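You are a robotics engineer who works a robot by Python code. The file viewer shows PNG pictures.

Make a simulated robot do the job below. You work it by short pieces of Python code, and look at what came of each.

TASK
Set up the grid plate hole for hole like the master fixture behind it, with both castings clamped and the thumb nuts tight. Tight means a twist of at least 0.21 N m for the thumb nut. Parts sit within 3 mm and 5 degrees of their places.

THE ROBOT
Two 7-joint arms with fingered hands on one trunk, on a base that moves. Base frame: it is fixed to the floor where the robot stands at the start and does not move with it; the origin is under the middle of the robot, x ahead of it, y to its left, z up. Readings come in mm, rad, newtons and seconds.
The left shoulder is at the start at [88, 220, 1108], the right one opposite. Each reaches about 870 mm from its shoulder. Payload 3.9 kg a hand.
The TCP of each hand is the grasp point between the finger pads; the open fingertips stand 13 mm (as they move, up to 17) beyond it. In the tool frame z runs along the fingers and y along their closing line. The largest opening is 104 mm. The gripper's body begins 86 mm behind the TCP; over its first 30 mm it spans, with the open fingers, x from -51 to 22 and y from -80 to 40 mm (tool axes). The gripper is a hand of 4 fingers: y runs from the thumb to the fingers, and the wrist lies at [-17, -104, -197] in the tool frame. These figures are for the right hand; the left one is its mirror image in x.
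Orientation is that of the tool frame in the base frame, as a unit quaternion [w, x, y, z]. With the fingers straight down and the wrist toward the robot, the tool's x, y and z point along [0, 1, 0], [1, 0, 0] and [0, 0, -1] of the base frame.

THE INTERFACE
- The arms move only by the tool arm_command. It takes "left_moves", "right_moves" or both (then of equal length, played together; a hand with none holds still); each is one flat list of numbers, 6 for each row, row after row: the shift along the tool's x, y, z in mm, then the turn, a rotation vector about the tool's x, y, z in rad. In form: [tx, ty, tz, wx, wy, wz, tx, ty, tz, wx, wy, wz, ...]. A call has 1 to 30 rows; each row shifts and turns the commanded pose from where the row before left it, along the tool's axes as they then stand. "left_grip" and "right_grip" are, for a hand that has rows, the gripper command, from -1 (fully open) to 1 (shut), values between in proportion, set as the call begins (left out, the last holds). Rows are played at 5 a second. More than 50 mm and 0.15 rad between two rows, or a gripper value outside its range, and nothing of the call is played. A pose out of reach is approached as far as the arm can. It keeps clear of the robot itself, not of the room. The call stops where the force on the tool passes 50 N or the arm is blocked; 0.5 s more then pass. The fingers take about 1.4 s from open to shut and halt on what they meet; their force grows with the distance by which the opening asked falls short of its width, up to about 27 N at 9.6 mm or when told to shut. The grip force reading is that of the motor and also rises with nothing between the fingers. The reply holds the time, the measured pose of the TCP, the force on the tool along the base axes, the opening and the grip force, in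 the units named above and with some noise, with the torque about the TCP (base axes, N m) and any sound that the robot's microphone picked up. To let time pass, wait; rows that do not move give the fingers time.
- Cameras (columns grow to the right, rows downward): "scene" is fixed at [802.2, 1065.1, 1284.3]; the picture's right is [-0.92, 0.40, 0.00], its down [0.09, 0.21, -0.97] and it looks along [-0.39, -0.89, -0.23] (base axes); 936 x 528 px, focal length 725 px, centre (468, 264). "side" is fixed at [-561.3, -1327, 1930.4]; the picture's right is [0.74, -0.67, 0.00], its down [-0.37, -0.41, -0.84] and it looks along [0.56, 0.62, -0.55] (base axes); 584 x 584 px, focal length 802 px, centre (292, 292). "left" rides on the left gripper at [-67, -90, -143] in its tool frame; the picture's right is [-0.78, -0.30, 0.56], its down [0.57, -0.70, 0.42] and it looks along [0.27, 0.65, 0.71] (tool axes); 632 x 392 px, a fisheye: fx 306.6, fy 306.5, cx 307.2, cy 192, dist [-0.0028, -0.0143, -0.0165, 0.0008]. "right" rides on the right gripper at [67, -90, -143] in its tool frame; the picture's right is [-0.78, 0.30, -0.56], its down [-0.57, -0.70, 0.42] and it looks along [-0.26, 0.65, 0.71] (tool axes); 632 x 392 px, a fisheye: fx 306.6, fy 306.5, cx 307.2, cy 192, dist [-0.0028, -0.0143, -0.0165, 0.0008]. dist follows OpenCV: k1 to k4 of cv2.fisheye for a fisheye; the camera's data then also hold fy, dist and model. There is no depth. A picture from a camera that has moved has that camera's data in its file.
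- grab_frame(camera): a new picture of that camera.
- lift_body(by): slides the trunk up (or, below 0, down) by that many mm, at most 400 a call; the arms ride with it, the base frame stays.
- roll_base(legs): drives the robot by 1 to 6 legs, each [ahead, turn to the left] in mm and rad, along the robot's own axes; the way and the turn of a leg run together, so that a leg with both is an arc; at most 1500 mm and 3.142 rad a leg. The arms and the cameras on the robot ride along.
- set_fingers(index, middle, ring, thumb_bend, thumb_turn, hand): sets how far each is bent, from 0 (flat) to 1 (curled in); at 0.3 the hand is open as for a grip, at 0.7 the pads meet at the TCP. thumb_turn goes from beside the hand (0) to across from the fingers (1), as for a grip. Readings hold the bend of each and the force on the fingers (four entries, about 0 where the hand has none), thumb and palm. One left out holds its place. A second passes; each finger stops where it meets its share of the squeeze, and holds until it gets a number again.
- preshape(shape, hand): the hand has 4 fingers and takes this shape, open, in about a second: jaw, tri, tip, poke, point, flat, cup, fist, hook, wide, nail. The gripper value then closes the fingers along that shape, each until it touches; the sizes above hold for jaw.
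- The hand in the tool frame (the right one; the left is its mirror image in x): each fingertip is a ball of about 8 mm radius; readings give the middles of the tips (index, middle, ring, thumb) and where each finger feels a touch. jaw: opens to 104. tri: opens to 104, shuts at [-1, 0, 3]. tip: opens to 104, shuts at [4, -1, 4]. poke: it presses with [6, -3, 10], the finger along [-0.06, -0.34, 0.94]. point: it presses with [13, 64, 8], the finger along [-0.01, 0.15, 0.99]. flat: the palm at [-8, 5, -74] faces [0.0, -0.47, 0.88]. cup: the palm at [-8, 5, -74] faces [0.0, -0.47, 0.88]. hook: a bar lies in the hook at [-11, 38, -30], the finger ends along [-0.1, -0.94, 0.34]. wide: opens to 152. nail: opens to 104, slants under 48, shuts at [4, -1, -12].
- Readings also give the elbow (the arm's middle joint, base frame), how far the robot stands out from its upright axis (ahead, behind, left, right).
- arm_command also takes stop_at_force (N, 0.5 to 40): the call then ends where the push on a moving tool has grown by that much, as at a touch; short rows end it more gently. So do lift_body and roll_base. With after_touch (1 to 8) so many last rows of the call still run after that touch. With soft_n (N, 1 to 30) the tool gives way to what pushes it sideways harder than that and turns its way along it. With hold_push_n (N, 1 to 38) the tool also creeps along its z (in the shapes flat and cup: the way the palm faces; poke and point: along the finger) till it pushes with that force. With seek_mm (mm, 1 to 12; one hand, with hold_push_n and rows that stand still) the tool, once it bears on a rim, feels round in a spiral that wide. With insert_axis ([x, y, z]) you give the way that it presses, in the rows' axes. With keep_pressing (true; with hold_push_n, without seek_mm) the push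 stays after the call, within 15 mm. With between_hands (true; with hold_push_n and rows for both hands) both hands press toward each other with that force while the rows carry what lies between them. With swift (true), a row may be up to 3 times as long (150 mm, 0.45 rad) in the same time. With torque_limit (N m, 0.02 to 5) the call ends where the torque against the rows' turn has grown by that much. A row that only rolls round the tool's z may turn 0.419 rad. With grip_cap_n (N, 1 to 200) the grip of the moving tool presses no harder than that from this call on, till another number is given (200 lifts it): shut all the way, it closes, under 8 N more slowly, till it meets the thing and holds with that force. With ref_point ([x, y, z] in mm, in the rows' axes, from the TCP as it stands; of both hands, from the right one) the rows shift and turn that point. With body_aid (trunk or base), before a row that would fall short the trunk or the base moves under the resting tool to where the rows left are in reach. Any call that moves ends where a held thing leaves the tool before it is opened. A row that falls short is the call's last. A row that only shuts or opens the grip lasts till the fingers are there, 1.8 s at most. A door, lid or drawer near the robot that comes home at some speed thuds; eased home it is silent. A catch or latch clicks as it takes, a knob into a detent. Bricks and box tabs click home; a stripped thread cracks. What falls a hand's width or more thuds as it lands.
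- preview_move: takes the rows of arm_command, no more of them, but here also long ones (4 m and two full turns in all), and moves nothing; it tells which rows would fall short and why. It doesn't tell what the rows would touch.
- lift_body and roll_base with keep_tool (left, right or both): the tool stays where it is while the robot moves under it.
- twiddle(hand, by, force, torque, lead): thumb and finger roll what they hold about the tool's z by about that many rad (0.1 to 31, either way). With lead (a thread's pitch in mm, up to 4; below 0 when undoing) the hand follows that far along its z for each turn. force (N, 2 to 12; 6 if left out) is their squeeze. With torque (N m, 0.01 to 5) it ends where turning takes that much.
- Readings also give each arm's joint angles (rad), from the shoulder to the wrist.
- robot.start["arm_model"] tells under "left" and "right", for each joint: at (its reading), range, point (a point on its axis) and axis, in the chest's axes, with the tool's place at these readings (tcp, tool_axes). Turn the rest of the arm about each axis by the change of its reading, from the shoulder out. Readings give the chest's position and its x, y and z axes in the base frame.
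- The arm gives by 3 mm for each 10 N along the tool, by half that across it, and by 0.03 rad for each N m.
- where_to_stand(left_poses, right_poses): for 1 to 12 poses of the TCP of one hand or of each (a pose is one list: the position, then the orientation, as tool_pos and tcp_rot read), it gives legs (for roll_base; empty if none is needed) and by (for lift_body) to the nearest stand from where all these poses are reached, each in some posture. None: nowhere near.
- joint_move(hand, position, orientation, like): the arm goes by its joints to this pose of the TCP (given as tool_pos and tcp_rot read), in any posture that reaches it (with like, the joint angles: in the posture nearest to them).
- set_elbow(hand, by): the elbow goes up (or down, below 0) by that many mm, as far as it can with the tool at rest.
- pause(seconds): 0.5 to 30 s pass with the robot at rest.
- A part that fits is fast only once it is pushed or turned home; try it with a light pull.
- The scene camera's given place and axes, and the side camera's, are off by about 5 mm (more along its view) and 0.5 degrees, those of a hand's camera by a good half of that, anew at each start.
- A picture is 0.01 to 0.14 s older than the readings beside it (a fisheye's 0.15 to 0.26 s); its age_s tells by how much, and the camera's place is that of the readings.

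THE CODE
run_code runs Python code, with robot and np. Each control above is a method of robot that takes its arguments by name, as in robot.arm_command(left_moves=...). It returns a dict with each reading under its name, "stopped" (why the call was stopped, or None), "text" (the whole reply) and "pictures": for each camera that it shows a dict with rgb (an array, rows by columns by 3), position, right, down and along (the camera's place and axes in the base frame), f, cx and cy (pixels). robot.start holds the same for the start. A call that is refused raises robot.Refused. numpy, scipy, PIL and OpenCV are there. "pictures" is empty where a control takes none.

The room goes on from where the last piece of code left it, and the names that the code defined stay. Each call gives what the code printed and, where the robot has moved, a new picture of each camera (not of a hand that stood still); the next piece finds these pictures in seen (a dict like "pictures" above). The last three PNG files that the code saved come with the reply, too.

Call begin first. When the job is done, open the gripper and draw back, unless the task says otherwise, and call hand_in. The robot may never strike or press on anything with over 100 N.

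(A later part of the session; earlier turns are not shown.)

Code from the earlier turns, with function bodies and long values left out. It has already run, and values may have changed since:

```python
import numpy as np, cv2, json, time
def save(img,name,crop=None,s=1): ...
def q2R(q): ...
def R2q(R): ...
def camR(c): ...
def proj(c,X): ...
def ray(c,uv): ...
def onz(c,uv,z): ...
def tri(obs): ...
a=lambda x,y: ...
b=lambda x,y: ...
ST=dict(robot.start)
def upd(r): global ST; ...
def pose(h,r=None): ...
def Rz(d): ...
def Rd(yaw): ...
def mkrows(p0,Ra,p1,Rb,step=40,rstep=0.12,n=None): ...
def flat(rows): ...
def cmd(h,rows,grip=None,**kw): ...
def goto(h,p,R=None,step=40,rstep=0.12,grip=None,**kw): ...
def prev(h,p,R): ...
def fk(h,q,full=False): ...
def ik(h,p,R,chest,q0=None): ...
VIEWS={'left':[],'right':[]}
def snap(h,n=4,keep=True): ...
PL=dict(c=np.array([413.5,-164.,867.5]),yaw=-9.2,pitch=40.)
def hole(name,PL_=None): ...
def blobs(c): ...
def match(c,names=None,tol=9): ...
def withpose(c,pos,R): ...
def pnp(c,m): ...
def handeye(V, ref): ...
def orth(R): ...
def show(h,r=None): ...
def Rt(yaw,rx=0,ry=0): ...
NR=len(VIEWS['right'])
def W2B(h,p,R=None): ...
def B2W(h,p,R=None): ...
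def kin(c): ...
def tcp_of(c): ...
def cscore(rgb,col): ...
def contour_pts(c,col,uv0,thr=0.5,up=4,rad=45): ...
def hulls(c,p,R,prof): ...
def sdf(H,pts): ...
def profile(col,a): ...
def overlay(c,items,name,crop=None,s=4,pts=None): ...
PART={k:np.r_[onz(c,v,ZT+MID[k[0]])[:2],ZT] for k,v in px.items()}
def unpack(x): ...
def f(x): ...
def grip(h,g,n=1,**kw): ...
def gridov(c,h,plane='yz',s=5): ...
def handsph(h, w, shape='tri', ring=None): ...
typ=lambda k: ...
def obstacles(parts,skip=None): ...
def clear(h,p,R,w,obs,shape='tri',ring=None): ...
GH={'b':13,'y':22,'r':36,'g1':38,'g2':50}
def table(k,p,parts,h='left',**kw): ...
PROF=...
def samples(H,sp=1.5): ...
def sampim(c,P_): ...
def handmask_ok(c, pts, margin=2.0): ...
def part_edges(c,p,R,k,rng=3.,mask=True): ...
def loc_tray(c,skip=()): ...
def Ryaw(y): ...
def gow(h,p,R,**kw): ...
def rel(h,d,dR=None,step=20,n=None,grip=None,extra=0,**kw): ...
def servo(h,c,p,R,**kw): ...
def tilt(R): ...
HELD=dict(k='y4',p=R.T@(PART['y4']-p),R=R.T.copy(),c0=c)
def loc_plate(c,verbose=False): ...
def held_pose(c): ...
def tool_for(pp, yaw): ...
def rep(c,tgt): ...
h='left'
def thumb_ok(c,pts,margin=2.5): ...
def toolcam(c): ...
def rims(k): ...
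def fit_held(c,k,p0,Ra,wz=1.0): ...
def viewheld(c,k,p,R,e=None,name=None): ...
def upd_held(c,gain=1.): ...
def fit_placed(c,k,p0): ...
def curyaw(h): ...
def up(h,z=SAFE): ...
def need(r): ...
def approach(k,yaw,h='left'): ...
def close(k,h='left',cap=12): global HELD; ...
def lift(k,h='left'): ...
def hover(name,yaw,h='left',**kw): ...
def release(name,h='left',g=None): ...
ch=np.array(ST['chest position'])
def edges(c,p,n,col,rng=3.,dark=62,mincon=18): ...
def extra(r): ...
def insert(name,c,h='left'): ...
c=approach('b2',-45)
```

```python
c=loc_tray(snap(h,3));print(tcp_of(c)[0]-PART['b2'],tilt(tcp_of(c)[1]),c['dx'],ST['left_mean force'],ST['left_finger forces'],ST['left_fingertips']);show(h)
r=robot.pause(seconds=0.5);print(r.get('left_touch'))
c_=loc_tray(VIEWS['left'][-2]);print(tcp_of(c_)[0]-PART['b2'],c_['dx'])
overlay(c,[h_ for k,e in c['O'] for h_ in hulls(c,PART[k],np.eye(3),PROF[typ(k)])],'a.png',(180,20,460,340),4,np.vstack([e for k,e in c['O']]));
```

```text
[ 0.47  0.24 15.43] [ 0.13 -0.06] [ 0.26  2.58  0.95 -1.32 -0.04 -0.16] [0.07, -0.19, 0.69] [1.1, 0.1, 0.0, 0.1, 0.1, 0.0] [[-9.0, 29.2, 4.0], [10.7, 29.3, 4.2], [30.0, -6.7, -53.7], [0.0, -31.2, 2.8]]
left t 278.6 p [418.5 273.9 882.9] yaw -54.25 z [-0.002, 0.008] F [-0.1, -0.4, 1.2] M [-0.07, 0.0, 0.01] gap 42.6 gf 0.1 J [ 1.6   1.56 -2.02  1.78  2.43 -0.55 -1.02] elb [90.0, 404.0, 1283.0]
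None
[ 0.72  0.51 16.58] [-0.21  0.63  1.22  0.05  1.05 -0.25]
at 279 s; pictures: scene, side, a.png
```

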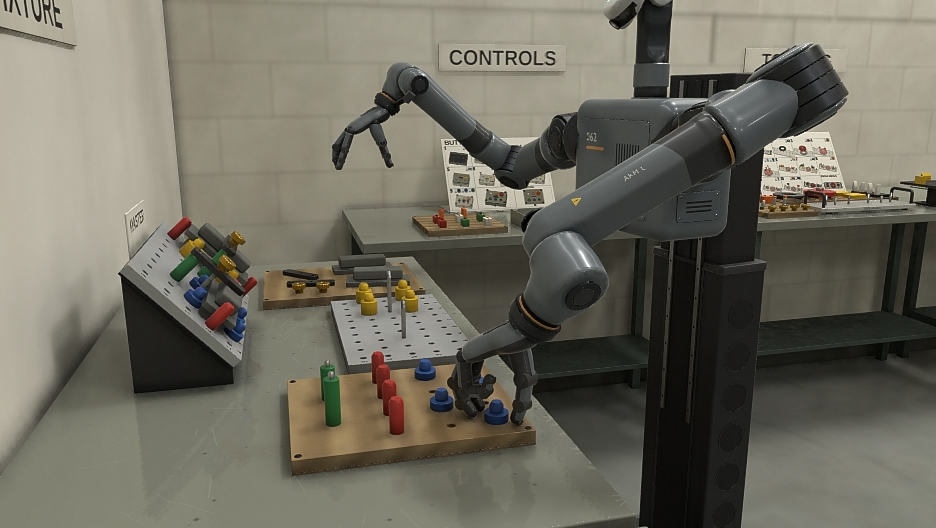

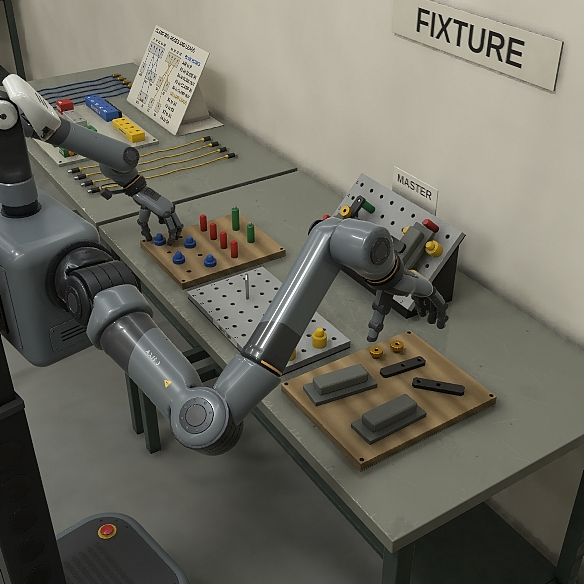

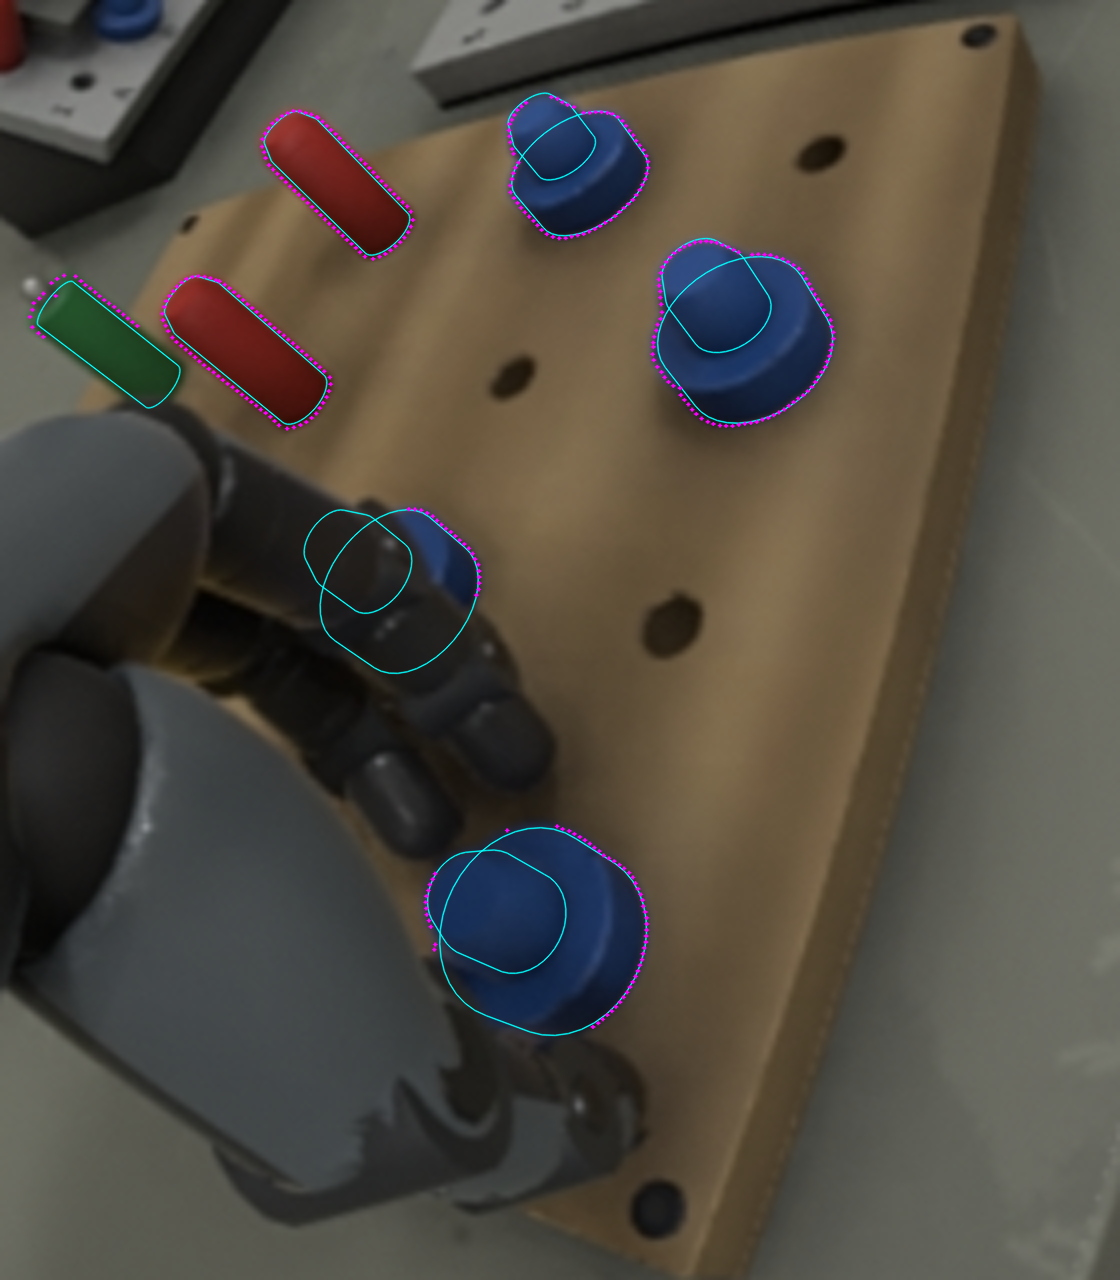

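```python
rel(h,[-0.3,-0.2,0.7]);close('b2');c=lift('b2');show(h);print(ST['left_fingertips'],ST['left_finger forces'])
im=[viewheld(HELD['c0'],'b2',*HELD['ref']),viewheld(c,'b2',*HELD['fit'],HELD['e'])];save(np.hstack(im),'a.png')
sc=robot.grab_frame(camera='scene')['pictures']['scene'];u,v=proj(sc,pose(h)[0])[0].astype(int);save(sc['rgb'],'b.png',(u-50,v-50,u+50,v+50),7)
```

```text
closed [ 0.42 -0.45 17.16] F [-0.1, -0.26, 0.84] ff [8.4, 3.0, 0.0, 0.0, 9.2, 0.0] tips [[-8.2, 18.6, 5.7], [11.0, 16.7, 4.0], [30.3, -6.6, -61.2], [0.8, -24.2, 2.4]]
  lifted (array([0.06, 0.39, 0.77]), array([ 1.12,  0.25, -0.01])) [-0.42, -0.33, -0.97]
left t 284.3 p [417.5 274.1 951.5] yaw -54.25 z [0.004, 0.001] F [1.3, 0.4, -1.0] M [-0.03, -0.01, -0.01] gap 21.9 gf 11.4 J [ 1.72  1.68 -1.98  1.87  2.32 -0.68 -0.87] elb [57.0, 409.0, 1299.0]
[[-8.2, 18.6, 5.7], [10.9, 17.4, 4.2], [29.8, -4.9, -65.1], [-0.3, -23.6, 2.7]] [7.9, 4.1, 0.1, 0.1, 11.5, 0.0]
at 284 s; pictures: scene, left, side, a.png, b.png
```

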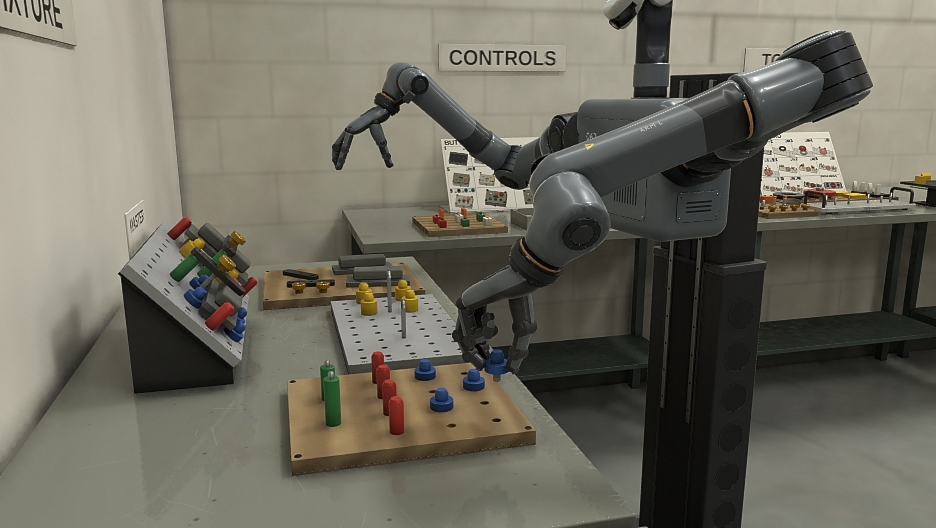

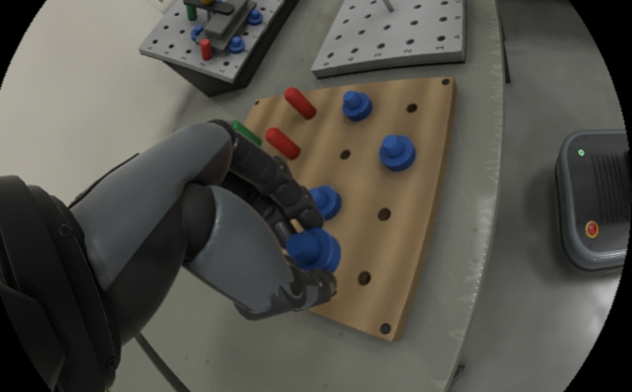

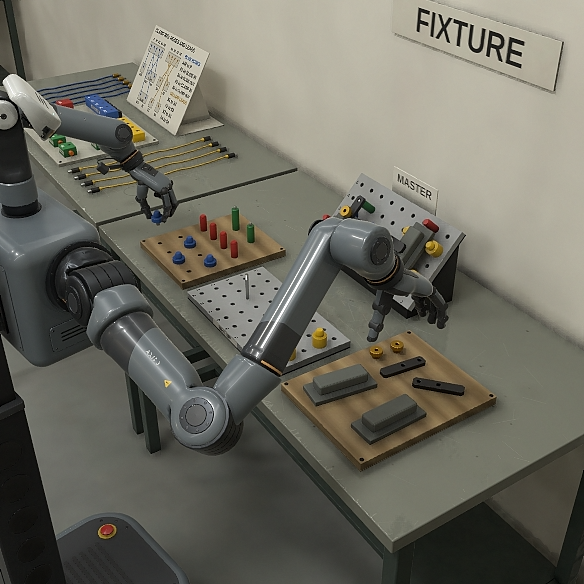

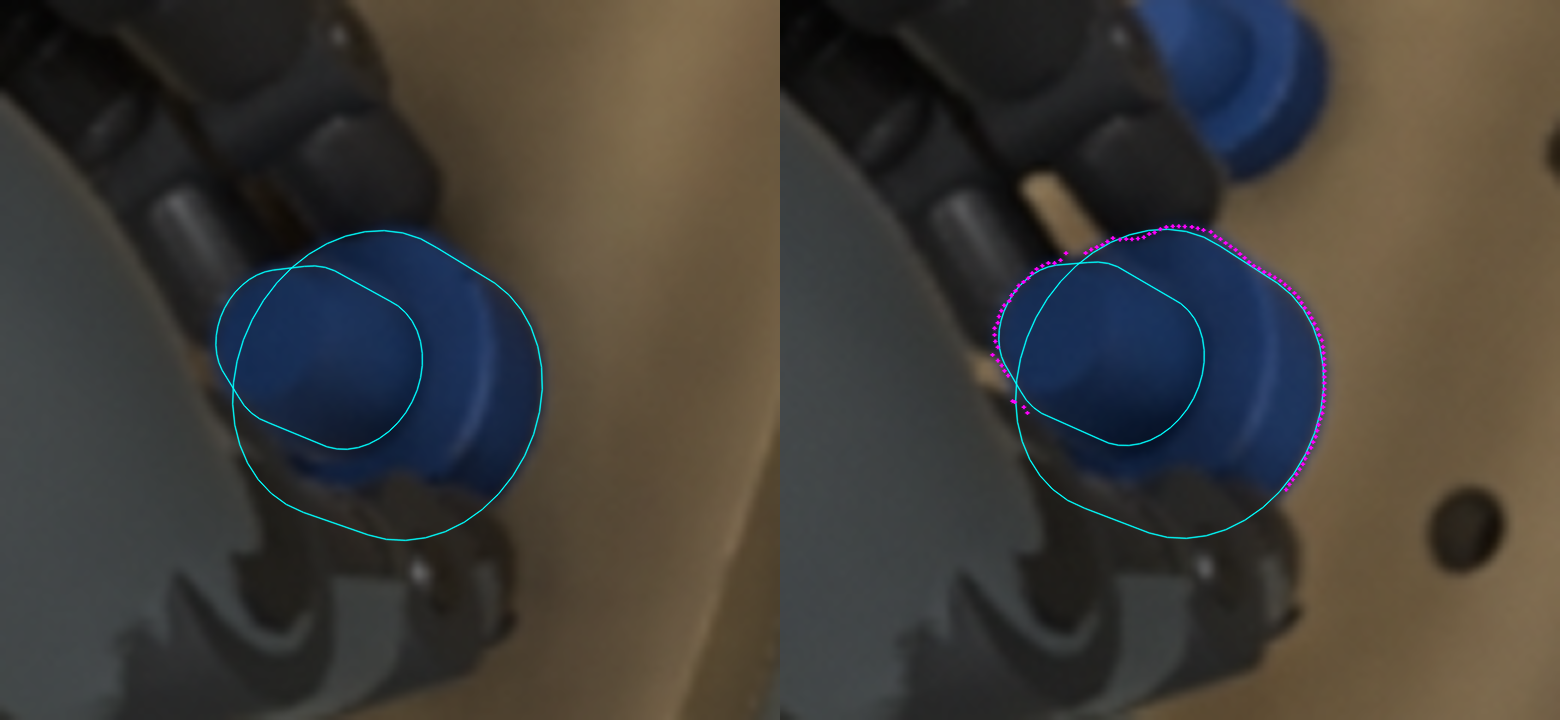

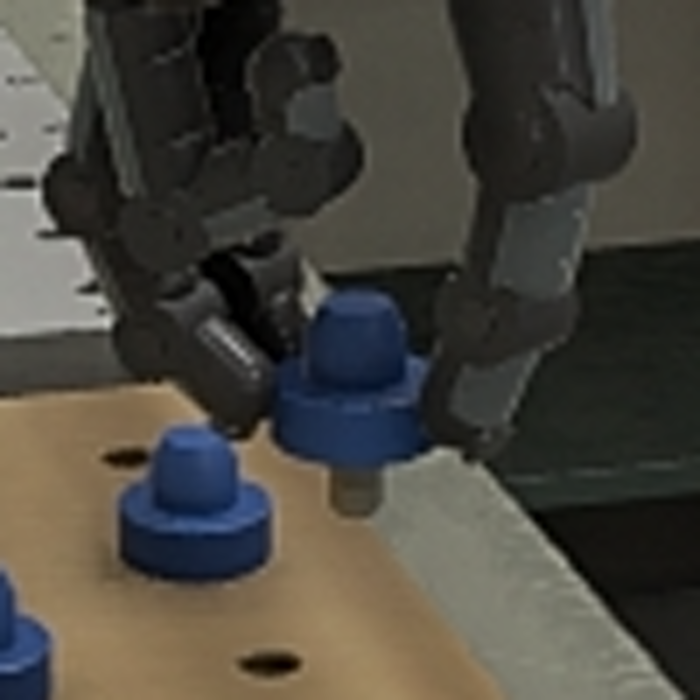

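```python
c=hover('B1',-20);show(h);viewheld(c,'b2',*HELD['fit'],HELD['e'],'a.png');c=insert('B1',c);c=release('B1')
```

```text
place clearance (23.2, 'sC3')
  holes 30 rms 0.10 base [ -0.26  -3.31 129.  ] tip [-0.43 -3.16] tilt [ 0.86 -0.72] F [-0.19, -0.2, -0.97]
  holes 25 rms 0.10 base [ 0.42  2.45 74.22] tip [0.43 2.64] tilt [-0.05 -0.89] F [0.59, 0.08, -1.37]
  creep (array([ 0.33, -0.38,  0.09]), array([ 1.5 ,  1.01, -0.03]))
  holes 23 rms 0.09 base [-0.91  0.57 24.28] tip [-0.88  0.54] tilt [-0.13  0.1 ] F [-0.16, 0.42, -1.02]
  holes 21 rms 0.13 base [ 1.46 -1.31 16.69] tip [ 1.56 -1.34] tilt [-0.47  0.16] F [0.5, -0.16, -0.82]
left t 293.7 p [349.6 -34.3 902.1] yaw -28.81 z [0.014, -0.024] F [-0.1, 0.9, -0.4] M [0.02, 0.01, -0.02] gap 21.6 gf 11.7 J [ 1.57  1.14 -2.01  2.33  0.41 -0.77  1.62] elb [184.0, 335.0, 1260.0]
  holes 21 rms 0.09 base [-0.66 -0.09 16.78] tip [-0.72 -0.08] tilt [ 0.33 -0.04] F [-0.03, -0.14, -1.25]
  holes 20 rms 0.10 base [-0.37  0.52 17.14] tip [-0.6   0.56] tilt [ 1.09 -0.19] F [-0.7, 0.18, -0.8]
  holes 19 rms 0.10 base [ 0.64 -0.32 -2.04] tip [ 0.44 -0.39] tilt [0.96 0.38] F [-1.06, -0.24, -0.11]
  holes 18 rms 0.10 base [ 0.59 -0.35 -1.8 ] tip [ 0.45 -0.4 ] tilt [0.65 0.24] F [-0.72, 0.82, 2.43]
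  placed b2 B1 [-0.   -0.14  0.99]
at 306 s; pictures: scene, left, side, a.png
```

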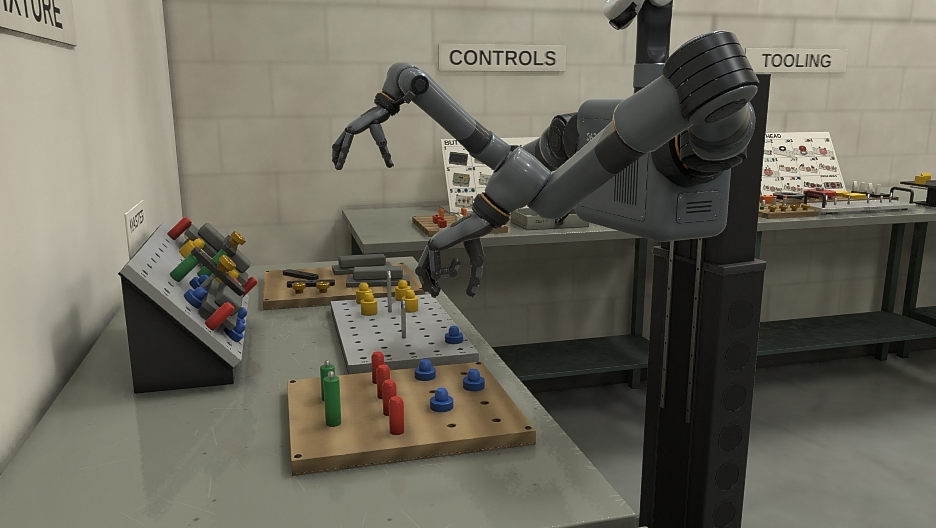

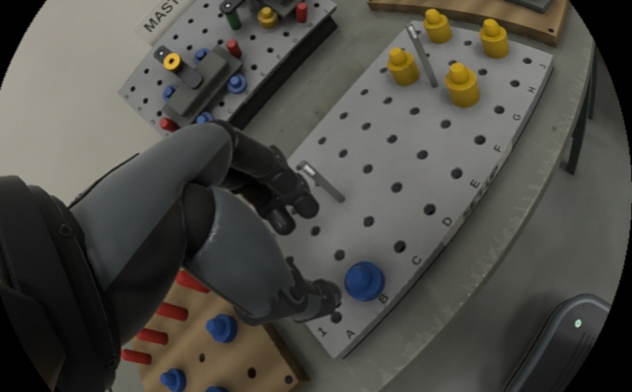

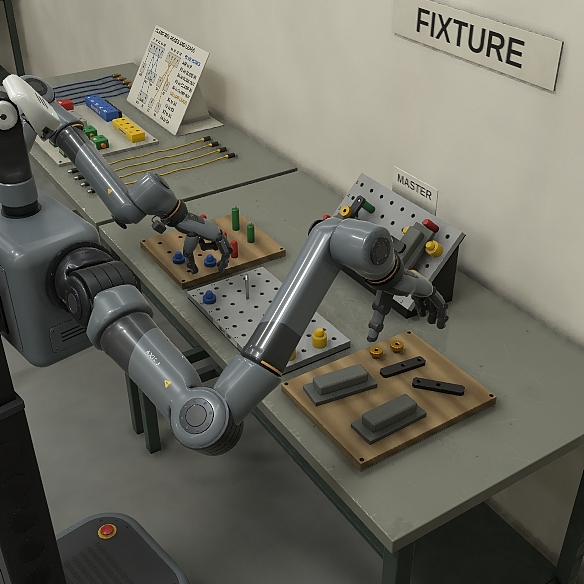

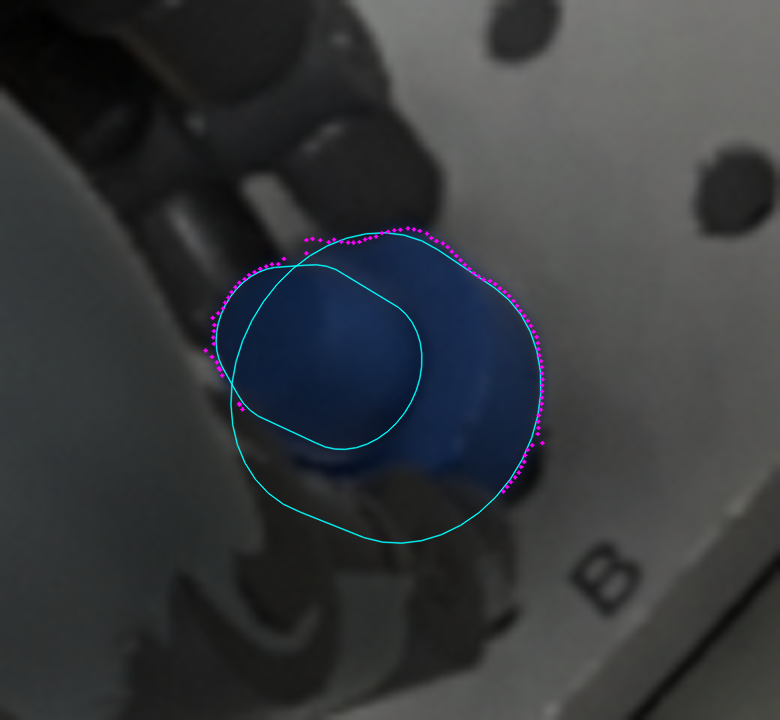

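```python
GH['b']=17.5;TRAYDZ=0.3
def touchdown(k,h='left'):
    r=rel(h,[0,0,-6],step=0.6,stop_at_force=2);assert r['stopped']
    c=loc_tray(snap(h,2));d=tcp_of(c)[0]-PART[k];print('  touch',d,ST[h+'_finger forces']);assert d[2]<17
    rel(h,[-d[0],-d[1],0.5])
approach('b1',-40);touchdown('b1');close('b1');lift('b1');c=hover('D1',-35);c=insert('D1',c);c=release('D1')
approach('b4',-42);touchdown('b4');close('b4');lift('b4');c=hover('B3',-5);c=insert('B3',c);c=release('B3')
```

```text
pick clearance (16.9, 'b3')
  hover [-0.63  0.51 44.  ] 3
STOPPED: stopped in row 9 (left hand): the force on the tool changed by as much as was asked; the commanded pose now lies on the row's line, as far along as the tool got
  touch [-0.32  0.08 14.49] [0.0, 0.1, 0.1, 0.0, 0.6, 0.0]
  closed [ 0.5   0.01 14.21] F [-0.46, 0.14, 0.04] ff [5.4, 4.9, 0.1, 0.0, 10.7, 0.0] tips [[-8.8, 20.2, 3.5], [11.3, 19.0, 4.0], [30.3, -6.2, -62.4], [1.1, -20.7, 3.2]]
  lifted (array([-0.17,  0.28,  0.91]), array([ 0.9 , -0.34, -0.02])) [-0.15, -0.54, -1.43]
place clearance (36.1, 'sC3')
  holes 25 rms 0.16 base [ -2.52   1.59 123.93] tip [-2.69  1.55] tilt [0.81 0.15] F [-0.05, -0.38, -0.93]
  holes 21 rms 0.12 base [-1.12  0.28 78.09] tip [-1.13  0.37] tilt [ 0.05 -0.39] F [-0.1, 0.15, -0.88]
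  creep (array([ 0.07, -0.54,  0.17]), array([-0.15, -0.44,  0.02]))
  holes 20 rms 0.13 base [ 0.54  0.31 22.57] tip [0.65 0.24] tilt [-0.52  0.36] F [0.5, 0.13, -1.28]
  holes 16 rms 0.13 base [ 0.28  0.49 17.17] tip [0.14 0.55] tilt [ 0.66 -0.31] F [0.26, -0.09, -1.44]
  holes 17 rms 0.13 base [-0.04 -0.72 16.71] tip [-0.23 -0.64] tilt [ 0.88 -0.4 ] F [0.05, -0.01, -1.22]
  holes 15 rms 0.12 base [ 1.1  -0.03 17.12] tip [ 1.06 -0.04] tilt [0.15 0.03] F [0.08, 0.11, -0.46]
STOPPED: stopped in row 5 (left hand): the force on the tool changed by as much as was asked; the commanded pose now lies on the row's line, as far along as the tool got
  holes 18 rms 0.12 base [ 0.19  0.05 14.98] tip [0.31 0.15] tilt [-0.57 -0.49] F [-0.04, 0.03, 0.44]
STOPPED: stopped in row 5 (left hand): it sank and bears again, or is held from two sides; the commanded pose is now the measured one
['the left tool went since the first touch: [-1.5, 0.0, -13.7]', 'stopped in row 5 (left hand): it sank and bears again, or is held from two sides; the commanded pose is now the measured one']
  creep (array([ 0.11, -0.36,  0.18]), array([-0.57, -1.01,  0.06]))
  holes 17 rms 0.11 base [-1.46 -0.11  1.01] tip [-1.74 -0.08] tilt [ 1.35 -0.13] F [-0.18, 0.22, 0.81]
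  holes 17 rms 0.13 base [-1.31 -0.17  0.76] tip [-1.56 -0.15] tilt [ 1.2  -0.06] F [-0.17, 0.94, 2.98]
  placed b1 D1 [-0.8  -0.26  1.34]
pick clearance (12.5, 'r3')
  hover [-0.48 -0.71 42.63] 3
STOPPED: stopped in row 8 (left hand): the force on the tool changed by as much as was asked; the commanded pose now lies on the row's line, as far along as the tool got
  touch [ 0.58 -0.99 14.5 ] [0.1, 0.1, 0.0, 0.0, 0.3, 0.0]
  closed [-0.07 -0.17 15.43] F [-0.16, -0.56, 0.54] ff [8.3, 5.3, 0.0, 0.0, 12.5, 0.0] tips [[-8.2, 19.1, 4.0], [11.3, 17.2, 3.9], [29.9, -6.7, -59.3], [-0.2, -22.6, 3.5]]
  lifted (array([0.25, 0.13, 0.4 ]), array([-0.11, -0.21,  0.01])) [0.01, -0.26, -0.81]
place clearance (24.1, 'sC3')
  holes 34 rms 0.10 base [ -1.96  -1.51 123.  ] tip [-2.19 -1.38] tilt [ 1.11 -0.63] F [0.14, -0.1, -1.06]
  holes 30 rms 0.11 base [ 2.23  0.68 74.32] tip [2.12 0.54] tilt [0.5  0.67] F [-0.04, -0.03, -1.25]
  creep (array([ 0.02, -0.37,  0.07]), array([ 2.22, -0.68, -0.01]))
  holes 24 rms 0.12 base [-1.18  0.81 26.1 ] tip [-1.21  0.88] tilt [ 0.12 -0.36] F [0.05, -0.26, -1.15]
  holes 22 rms 0.11 base [-0.14 -0.   15.55] tip [-0.12  0.14] tilt [-0.12 -0.7 ] F [-0.42, -0.11, -1.21]
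STOPPED: stopped in row 12 (left hand): the force on the tool changed by as much as was asked; the commanded pose now lies on the row's line, as far along as the tool got
  holes 21 rms 0.14 base [ 0.37  0.16 -0.22] tip [0.28 0.09] tilt [0.45 0.34] F [-0.89, -0.18, 0.2]
  holes 21 rms 0.12 base [0.09 0.05 0.41] tip [0.11 0.22] tilt [-0.07 -0.8 ] F [-2.0, 0.31, 2.66]
  placed b4 B3 [ 0.08 -0.49  1.03]
at 388 s; pictures: scene, left, side
```

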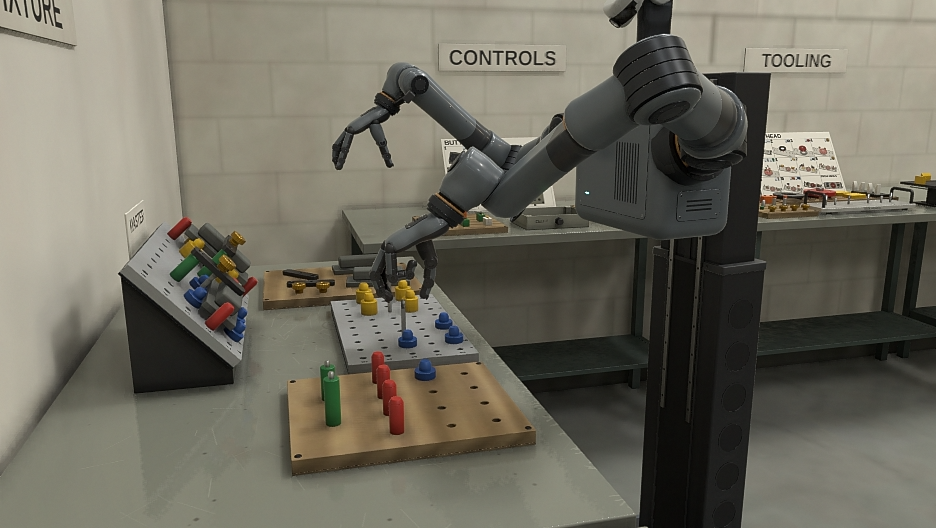

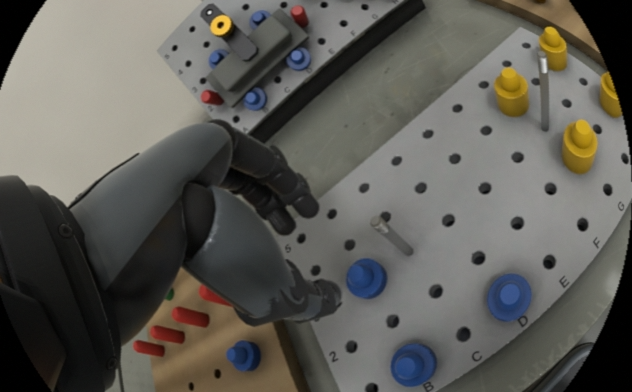

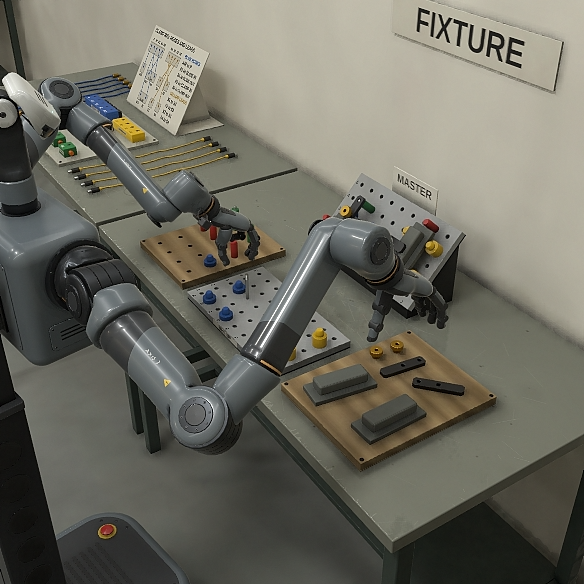

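```python
print([(y,min(clear(h,hole('D3')+[0,0,14],Ryaw(y),23.5+e,obstacles(PART,'b3')) for e in(0,5))) for y in range(-55,-34,3)])
approach('b3',-45);touchdown('b3');close('b3');lift('b3');c=hover('D3',-45);print(ST['left_finger forces']);c=insert('D3',c);print(ST['left_finger forces'])
```

```text
[(-55, (5.1, 'sC3')), (-52, (6.8, 'sC3')), (-49, (8.6, 'sC3')), (-46, (9.3, 'sC3')), (-43, (7.7, 'sC3')), (-40, (6.0, 'sC3')), (-37, (4.4, 'sC3'))]
pick clearance (12.3, 'r1')
  hover [-1.66 -0.51 44.55] 3
STOPPED: stopped in row 10 (left hand): the force on the tool changed by as much as was asked; the commanded pose now lies on the row's line, as far along as the tool got
  touch [ 0.68 -0.99 13.61] [0.0, 0.0, 0.1, 0.0, 0.5, 0.1]
  closed [ 0.75 -0.76 14.59] F [0.47, -1.09, 0.6] ff [4.8, 4.8, 0.0, 0.0, 9.4, 0.1] tips [[-7.7, 19.4, 3.9], [11.4, 18.4, 3.2], [30.2, -6.5, -56.5], [-0.2, -22.7, 3.0]]
  lifted (array([0.61, 0.41, 0.79]), array([ 1.19,  0.04, -0.05])) [0.06, 0.11, -1.2]
place clearance (8.8, 'sC3')
  holes 29 rms 0.09 base [ -0.28   2.92 124.8 ] tip [-0.31  3.32] tilt [ 0.14 -1.93] F [-0.18, -0.06, -0.75]
  holes 25 rms 0.12 base [ 0.65 -1.11 74.68] tip [ 0.53 -1.13] tilt [0.61 0.1 ] F [0.15, 0.18, -1.08]
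  creep (array([ 0.69, -0.27,  0.04]), array([ 1.35,  0.74, -0.08]))
  holes 20 rms 0.12 base [ 1.57  0.2  24.28] tip [1.62 0.23] tilt [-0.26 -0.14] F [0.25, 0.36, -0.99]
  holes 19 rms 0.10 base [-0.37  1.19 17.04] tip [-0.59  1.2 ] tilt [ 1.03 -0.03] F [0.16, -0.17, -1.33]
[6.3, 6.5, 0.0, 0.0, 11.3, 0.1]
  holes 19 rms 0.13 base [-0.14 -0.14 16.86] tip [-0.3  -0.23] tilt [0.79 0.42] F [0.1, 0.15, -1.15]
  holes 19 rms 0.13 base [-0.15 -0.23 16.52] tip [-0.35 -0.28] tilt [0.95 0.24] F [-0.21, 0.0, -0.84]
STOPPED: stopped in row 5 (left hand): the force on the tool changed by as much as was asked; the commanded pose now lies on the row's line, as far along as the tool got
  holes 19 rms 0.10 base [ 0.04 -0.47 13.75] tip [-0.34 -0.77] tilt [1.78 1.44] F [-0.8, 0.45, -0.64]
STOPPED: stopped in row 5 (left hand): it sank and bears again, or is held from two sides; the commanded pose is now the measured one
['the left tool went since the first touch: [-0.1, -0.4, -12.2]', 'stopped in row 5 (left hand): it sank and bears again, or is held from two sides; the commanded pose is now the measured one']
  creep (array([1.12, 0.04, 0.08]), array([ 0.47,  0.33, -0.03]))
  holes 20 rms 0.14 base [-0.32 -0.6   0.69] tip [-0.44 -0.55] tilt [ 0.58 -0.25] F [0.16, 1.01, 0.86]
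  holes 19 rms 0.12 base [-0.35 -0.6   0.69] tip [-0.48 -0.6 ] tilt [0.63 0.03] F [-0.17, 1.0, 4.71]
[6.8, 6.0, 0.0, 0.0, 15.9, 0.0]
at 423 s; pictures: scene, left, side
```

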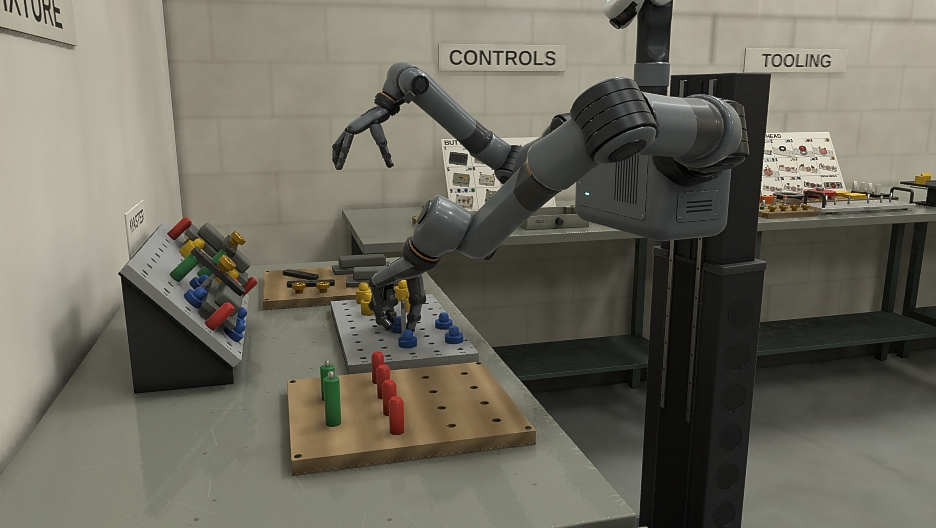

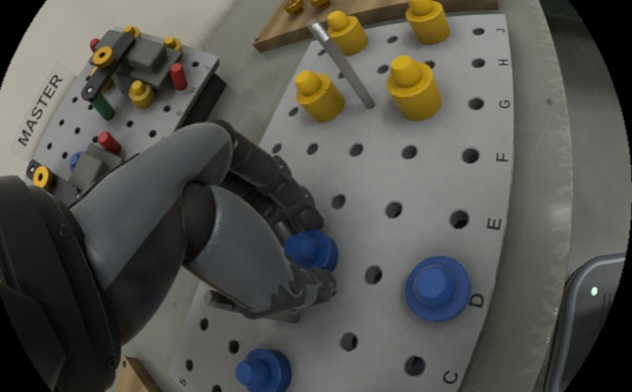

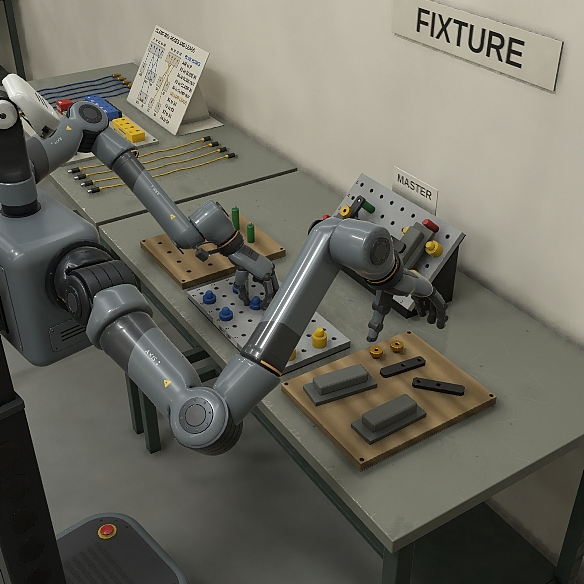

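```python
c=release('D3',g=0.22);up('left')
RV=[kin(c) for c in VIEWS['right'][NR:NR+4]]
def rectify(c,cx,cy,z,w,hh,s=4,yaw=None):
    # top view on plane z: up = +x of the plate, left = +y
    R=Rz(PL['yaw'] if yaw is None else yaw)
    jj,ii=np.meshgrid(np.arange(int(w*s)),np.arange(int(hh*s)))
    X=np.stack([hh/2-(ii+.5)/s,w/2-(jj+.5)/s,0*ii],-1).reshape(-1,3)@R.T+[cx,cy,z]
    uv=proj(c,X).astype(np.float32).reshape(ii.shape+(2,))
    return cv2.remap(c['rgb'],uv[...,0],uv[...,1],cv2.INTER_CUBIC)
def gam(im,g=0.7,k=1.15): return (np.clip((im/255.)**g*k,0,1)*255).astype(np.uint8)
save(gam(RV[0]['rgb']),'a.png',(40,140,340,392),4);save(gam(RV[1]['rgb']),'b.png',(0,90,300,392),4)
```

```text
placed b3 D3 [-0.07 -0.4   1.  ]
at 429 s; pictures: scene, left, side, a.png, b.png
```

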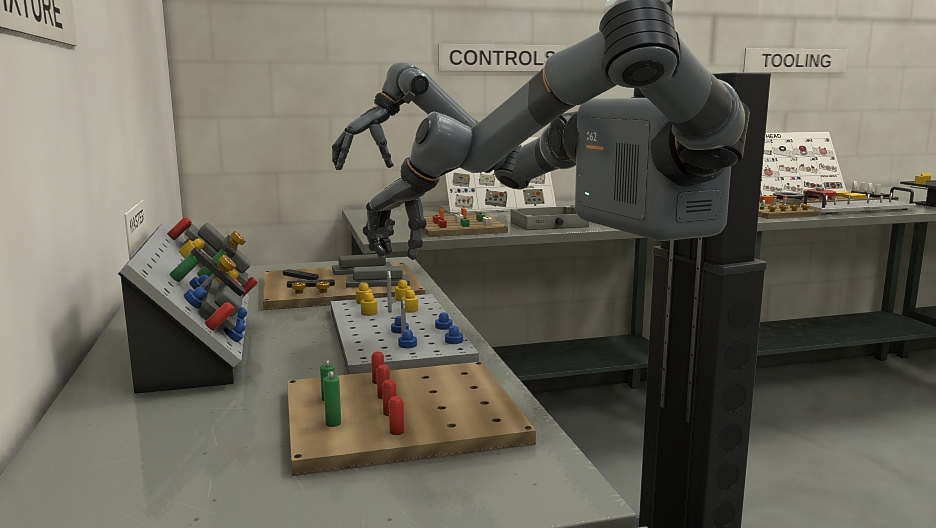

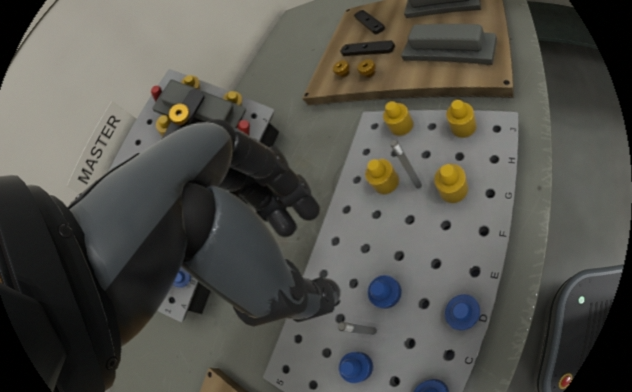

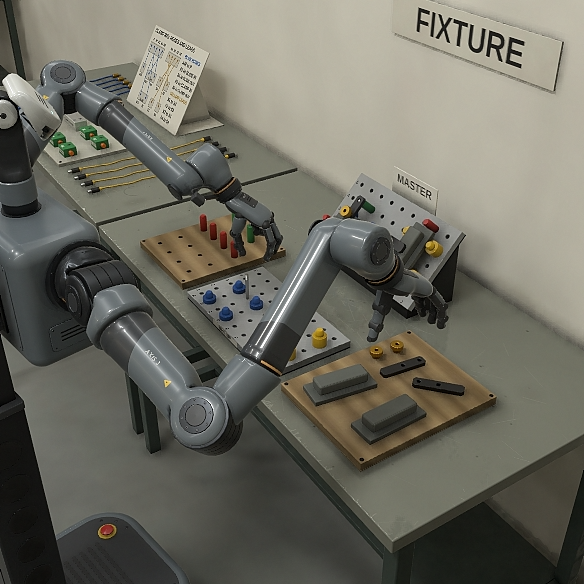

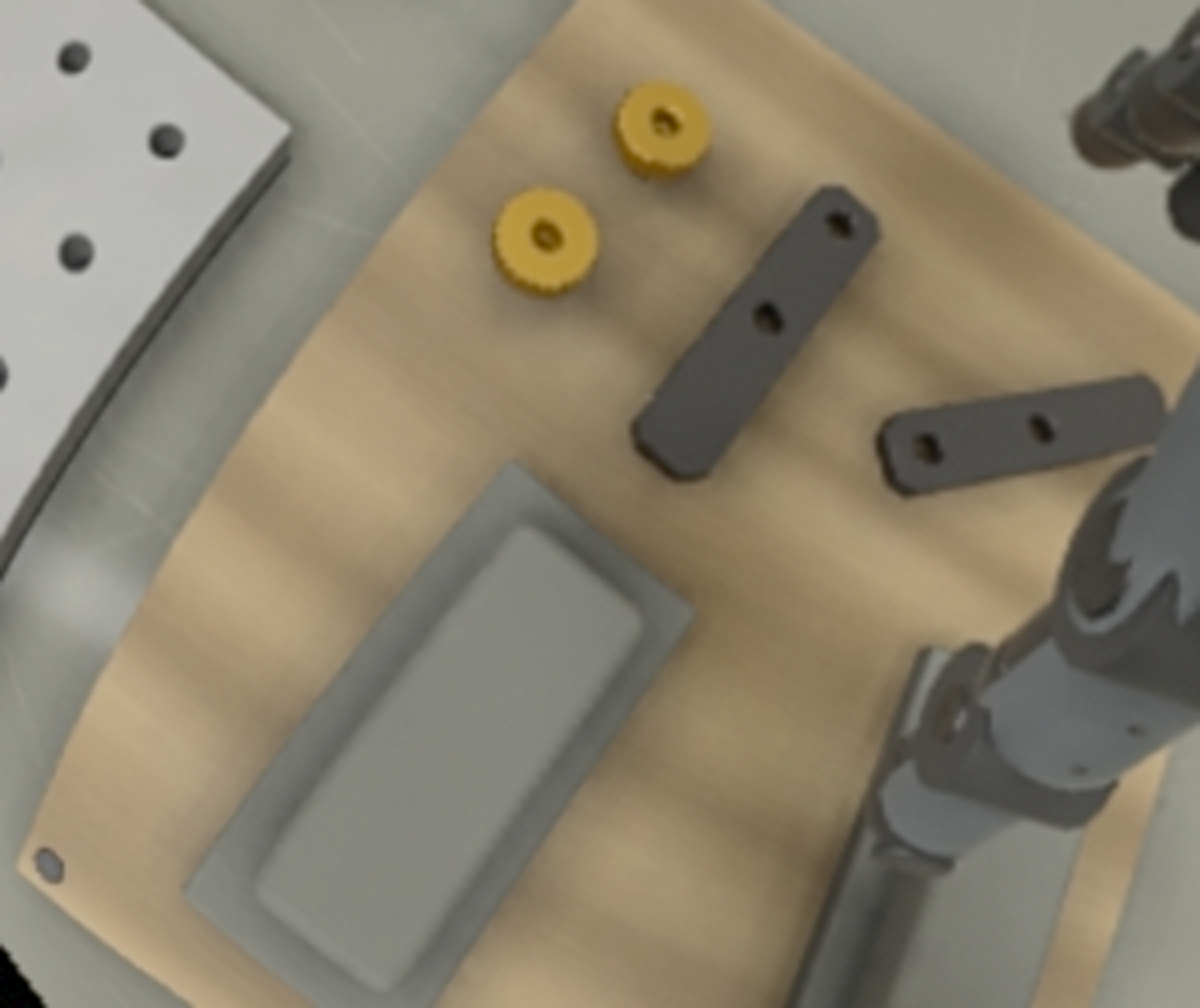

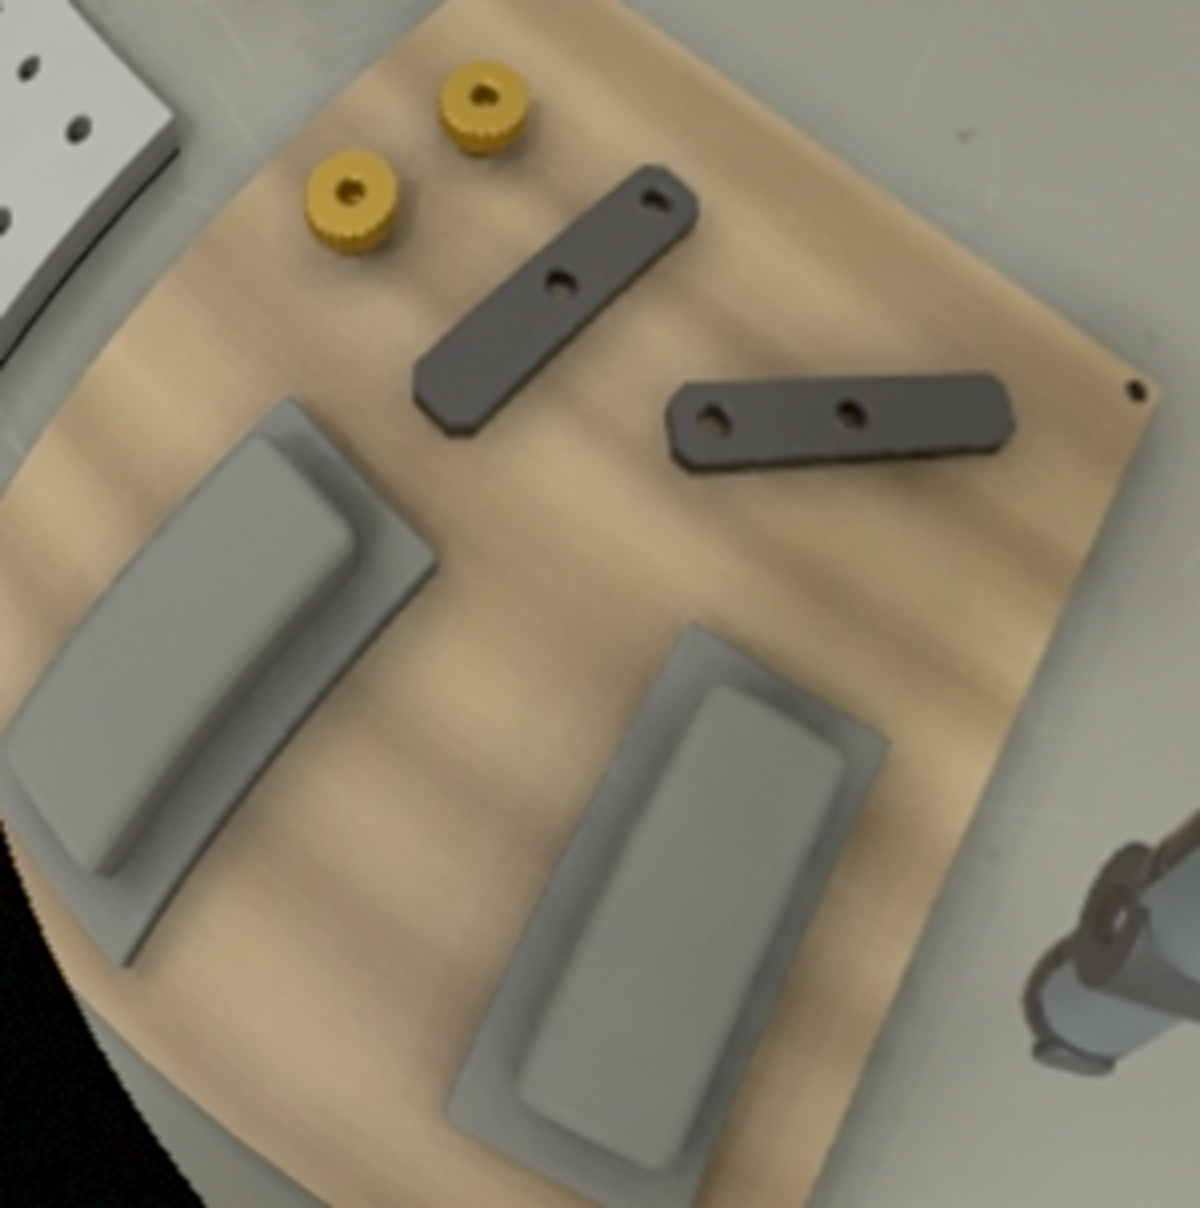

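```python
A=lambda x,y:(40+(x+.5)/4-.5,140+(y+.5)/4-.5);B=lambda x,y:((x+.5)/4-.5,90+(y+.5)/4-.5)
def tp(n,a,b):
    X,e=tri([(RV[0],A(*a)),(RV[1],B(*b))]);print(n,X,np.round(e,2));return X
c1a=tp('c1 FL',(512,460),(289,395));c1b=tp('c1 FR',(694,610),(437,560))
h1a=tp('hump FL',(520,520),(262,428));h1b=tp('hump FR',(646,622),(358,542));h1c=tp('hump NR',(380,997),(92,880));h1d=tp('hump NL',(252,893),(0,750))
s1h=tp('s1 heel',(839,224),(654,200));s1m=tp('s1 mid',(768,317),(561,283));s2h=tp('s2 heel',(927,448),(713,420));s2m=tp('s2 mid',(1042,428),(851,413))
n1=tp('nut1',(546,236),(350,190));n2=tp('nut2',(664,122),(484,96));tp('plate corner',(291,128),(174,114))
zf=(c1a[2]+c1b[2])/2
c1d=onz(RV[0],A(183,888),zf);c1c=onz(RV[1],B(123,966),zf);print(c1c,c1d)
print('flange',np.linalg.norm(c1a-c1b),np.linalg.norm(c1a-c1d),np.linalg.norm(c1b-c1c),'hump',np.linalg.norm(h1a-h1b),np.linalg.norm(h1b-h1c),np.linalg.norm(h1a-h1d),'strap',np.linalg.norm(s1h-s1m))
c2=[onz(RV[1],B(*p),zf) for p in((692,623),(889,741),(447,1112))];print(c2,np.linalg.norm(c2[0]-c2[1]),np.linalg.norm(c2[0]-c2[2]))
im=[gam(rectify(RV[i],430,-550,z,300,360,2.5)) for i,z in((0,zf),(1,zf))];save(np.hstack(im),'a.png')
```

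```text
c1 FL [ 424.52 -454.06  877.28] [0.07 0.07]
c1 FR [ 407.71 -509.76  873.83] [0.65 0.66]
hump FL [ 406.25 -459.41  898.24] [0.28 0.27]
hump FR [ 395.41 -494.24  896.63] [0.39 0.39]
hump NR [ 291.21 -460.68  892.43] [0.1 0.1]
hump NL [ 303.21 -428.9   902.5 ] [0.52 0.45]
s1 heel [ 529.97 -515.02  876.66] [0.11 0.11]
s1 mid [ 492.   -504.21  875.88] [0.37 0.38]
s2 heel [ 475.71 -559.72  876.12] [0.1 0.1]
s2 mid [ 496.66 -594.11  876.89] [0.11 0.12]
nut1 [ 478.98 -439.44  886.89] [0.07 0.07]
nut2 [ 527.22 -455.19  885.86] [0.16 0.15]
plate corner [ 481.67 -362.14  866.99] [0.16 0.15]
[ 274.56 -469.    875.55] [ 293.73 -412.22  875.55]
flange 58.28276397263081 137.3276414215859 139.25783692010003 hump 36.521736675908734 109.54880500998395 107.54052994115678 strap 39.487665326677394
[array([ 421.42, -575.59,  875.55]), array([ 413.39, -633.64,  875.55]), array([ 283.9 , -556.21,  875.55])] 58.60792422442513 138.86917571821567
at 429 s; pictures: a.png
```

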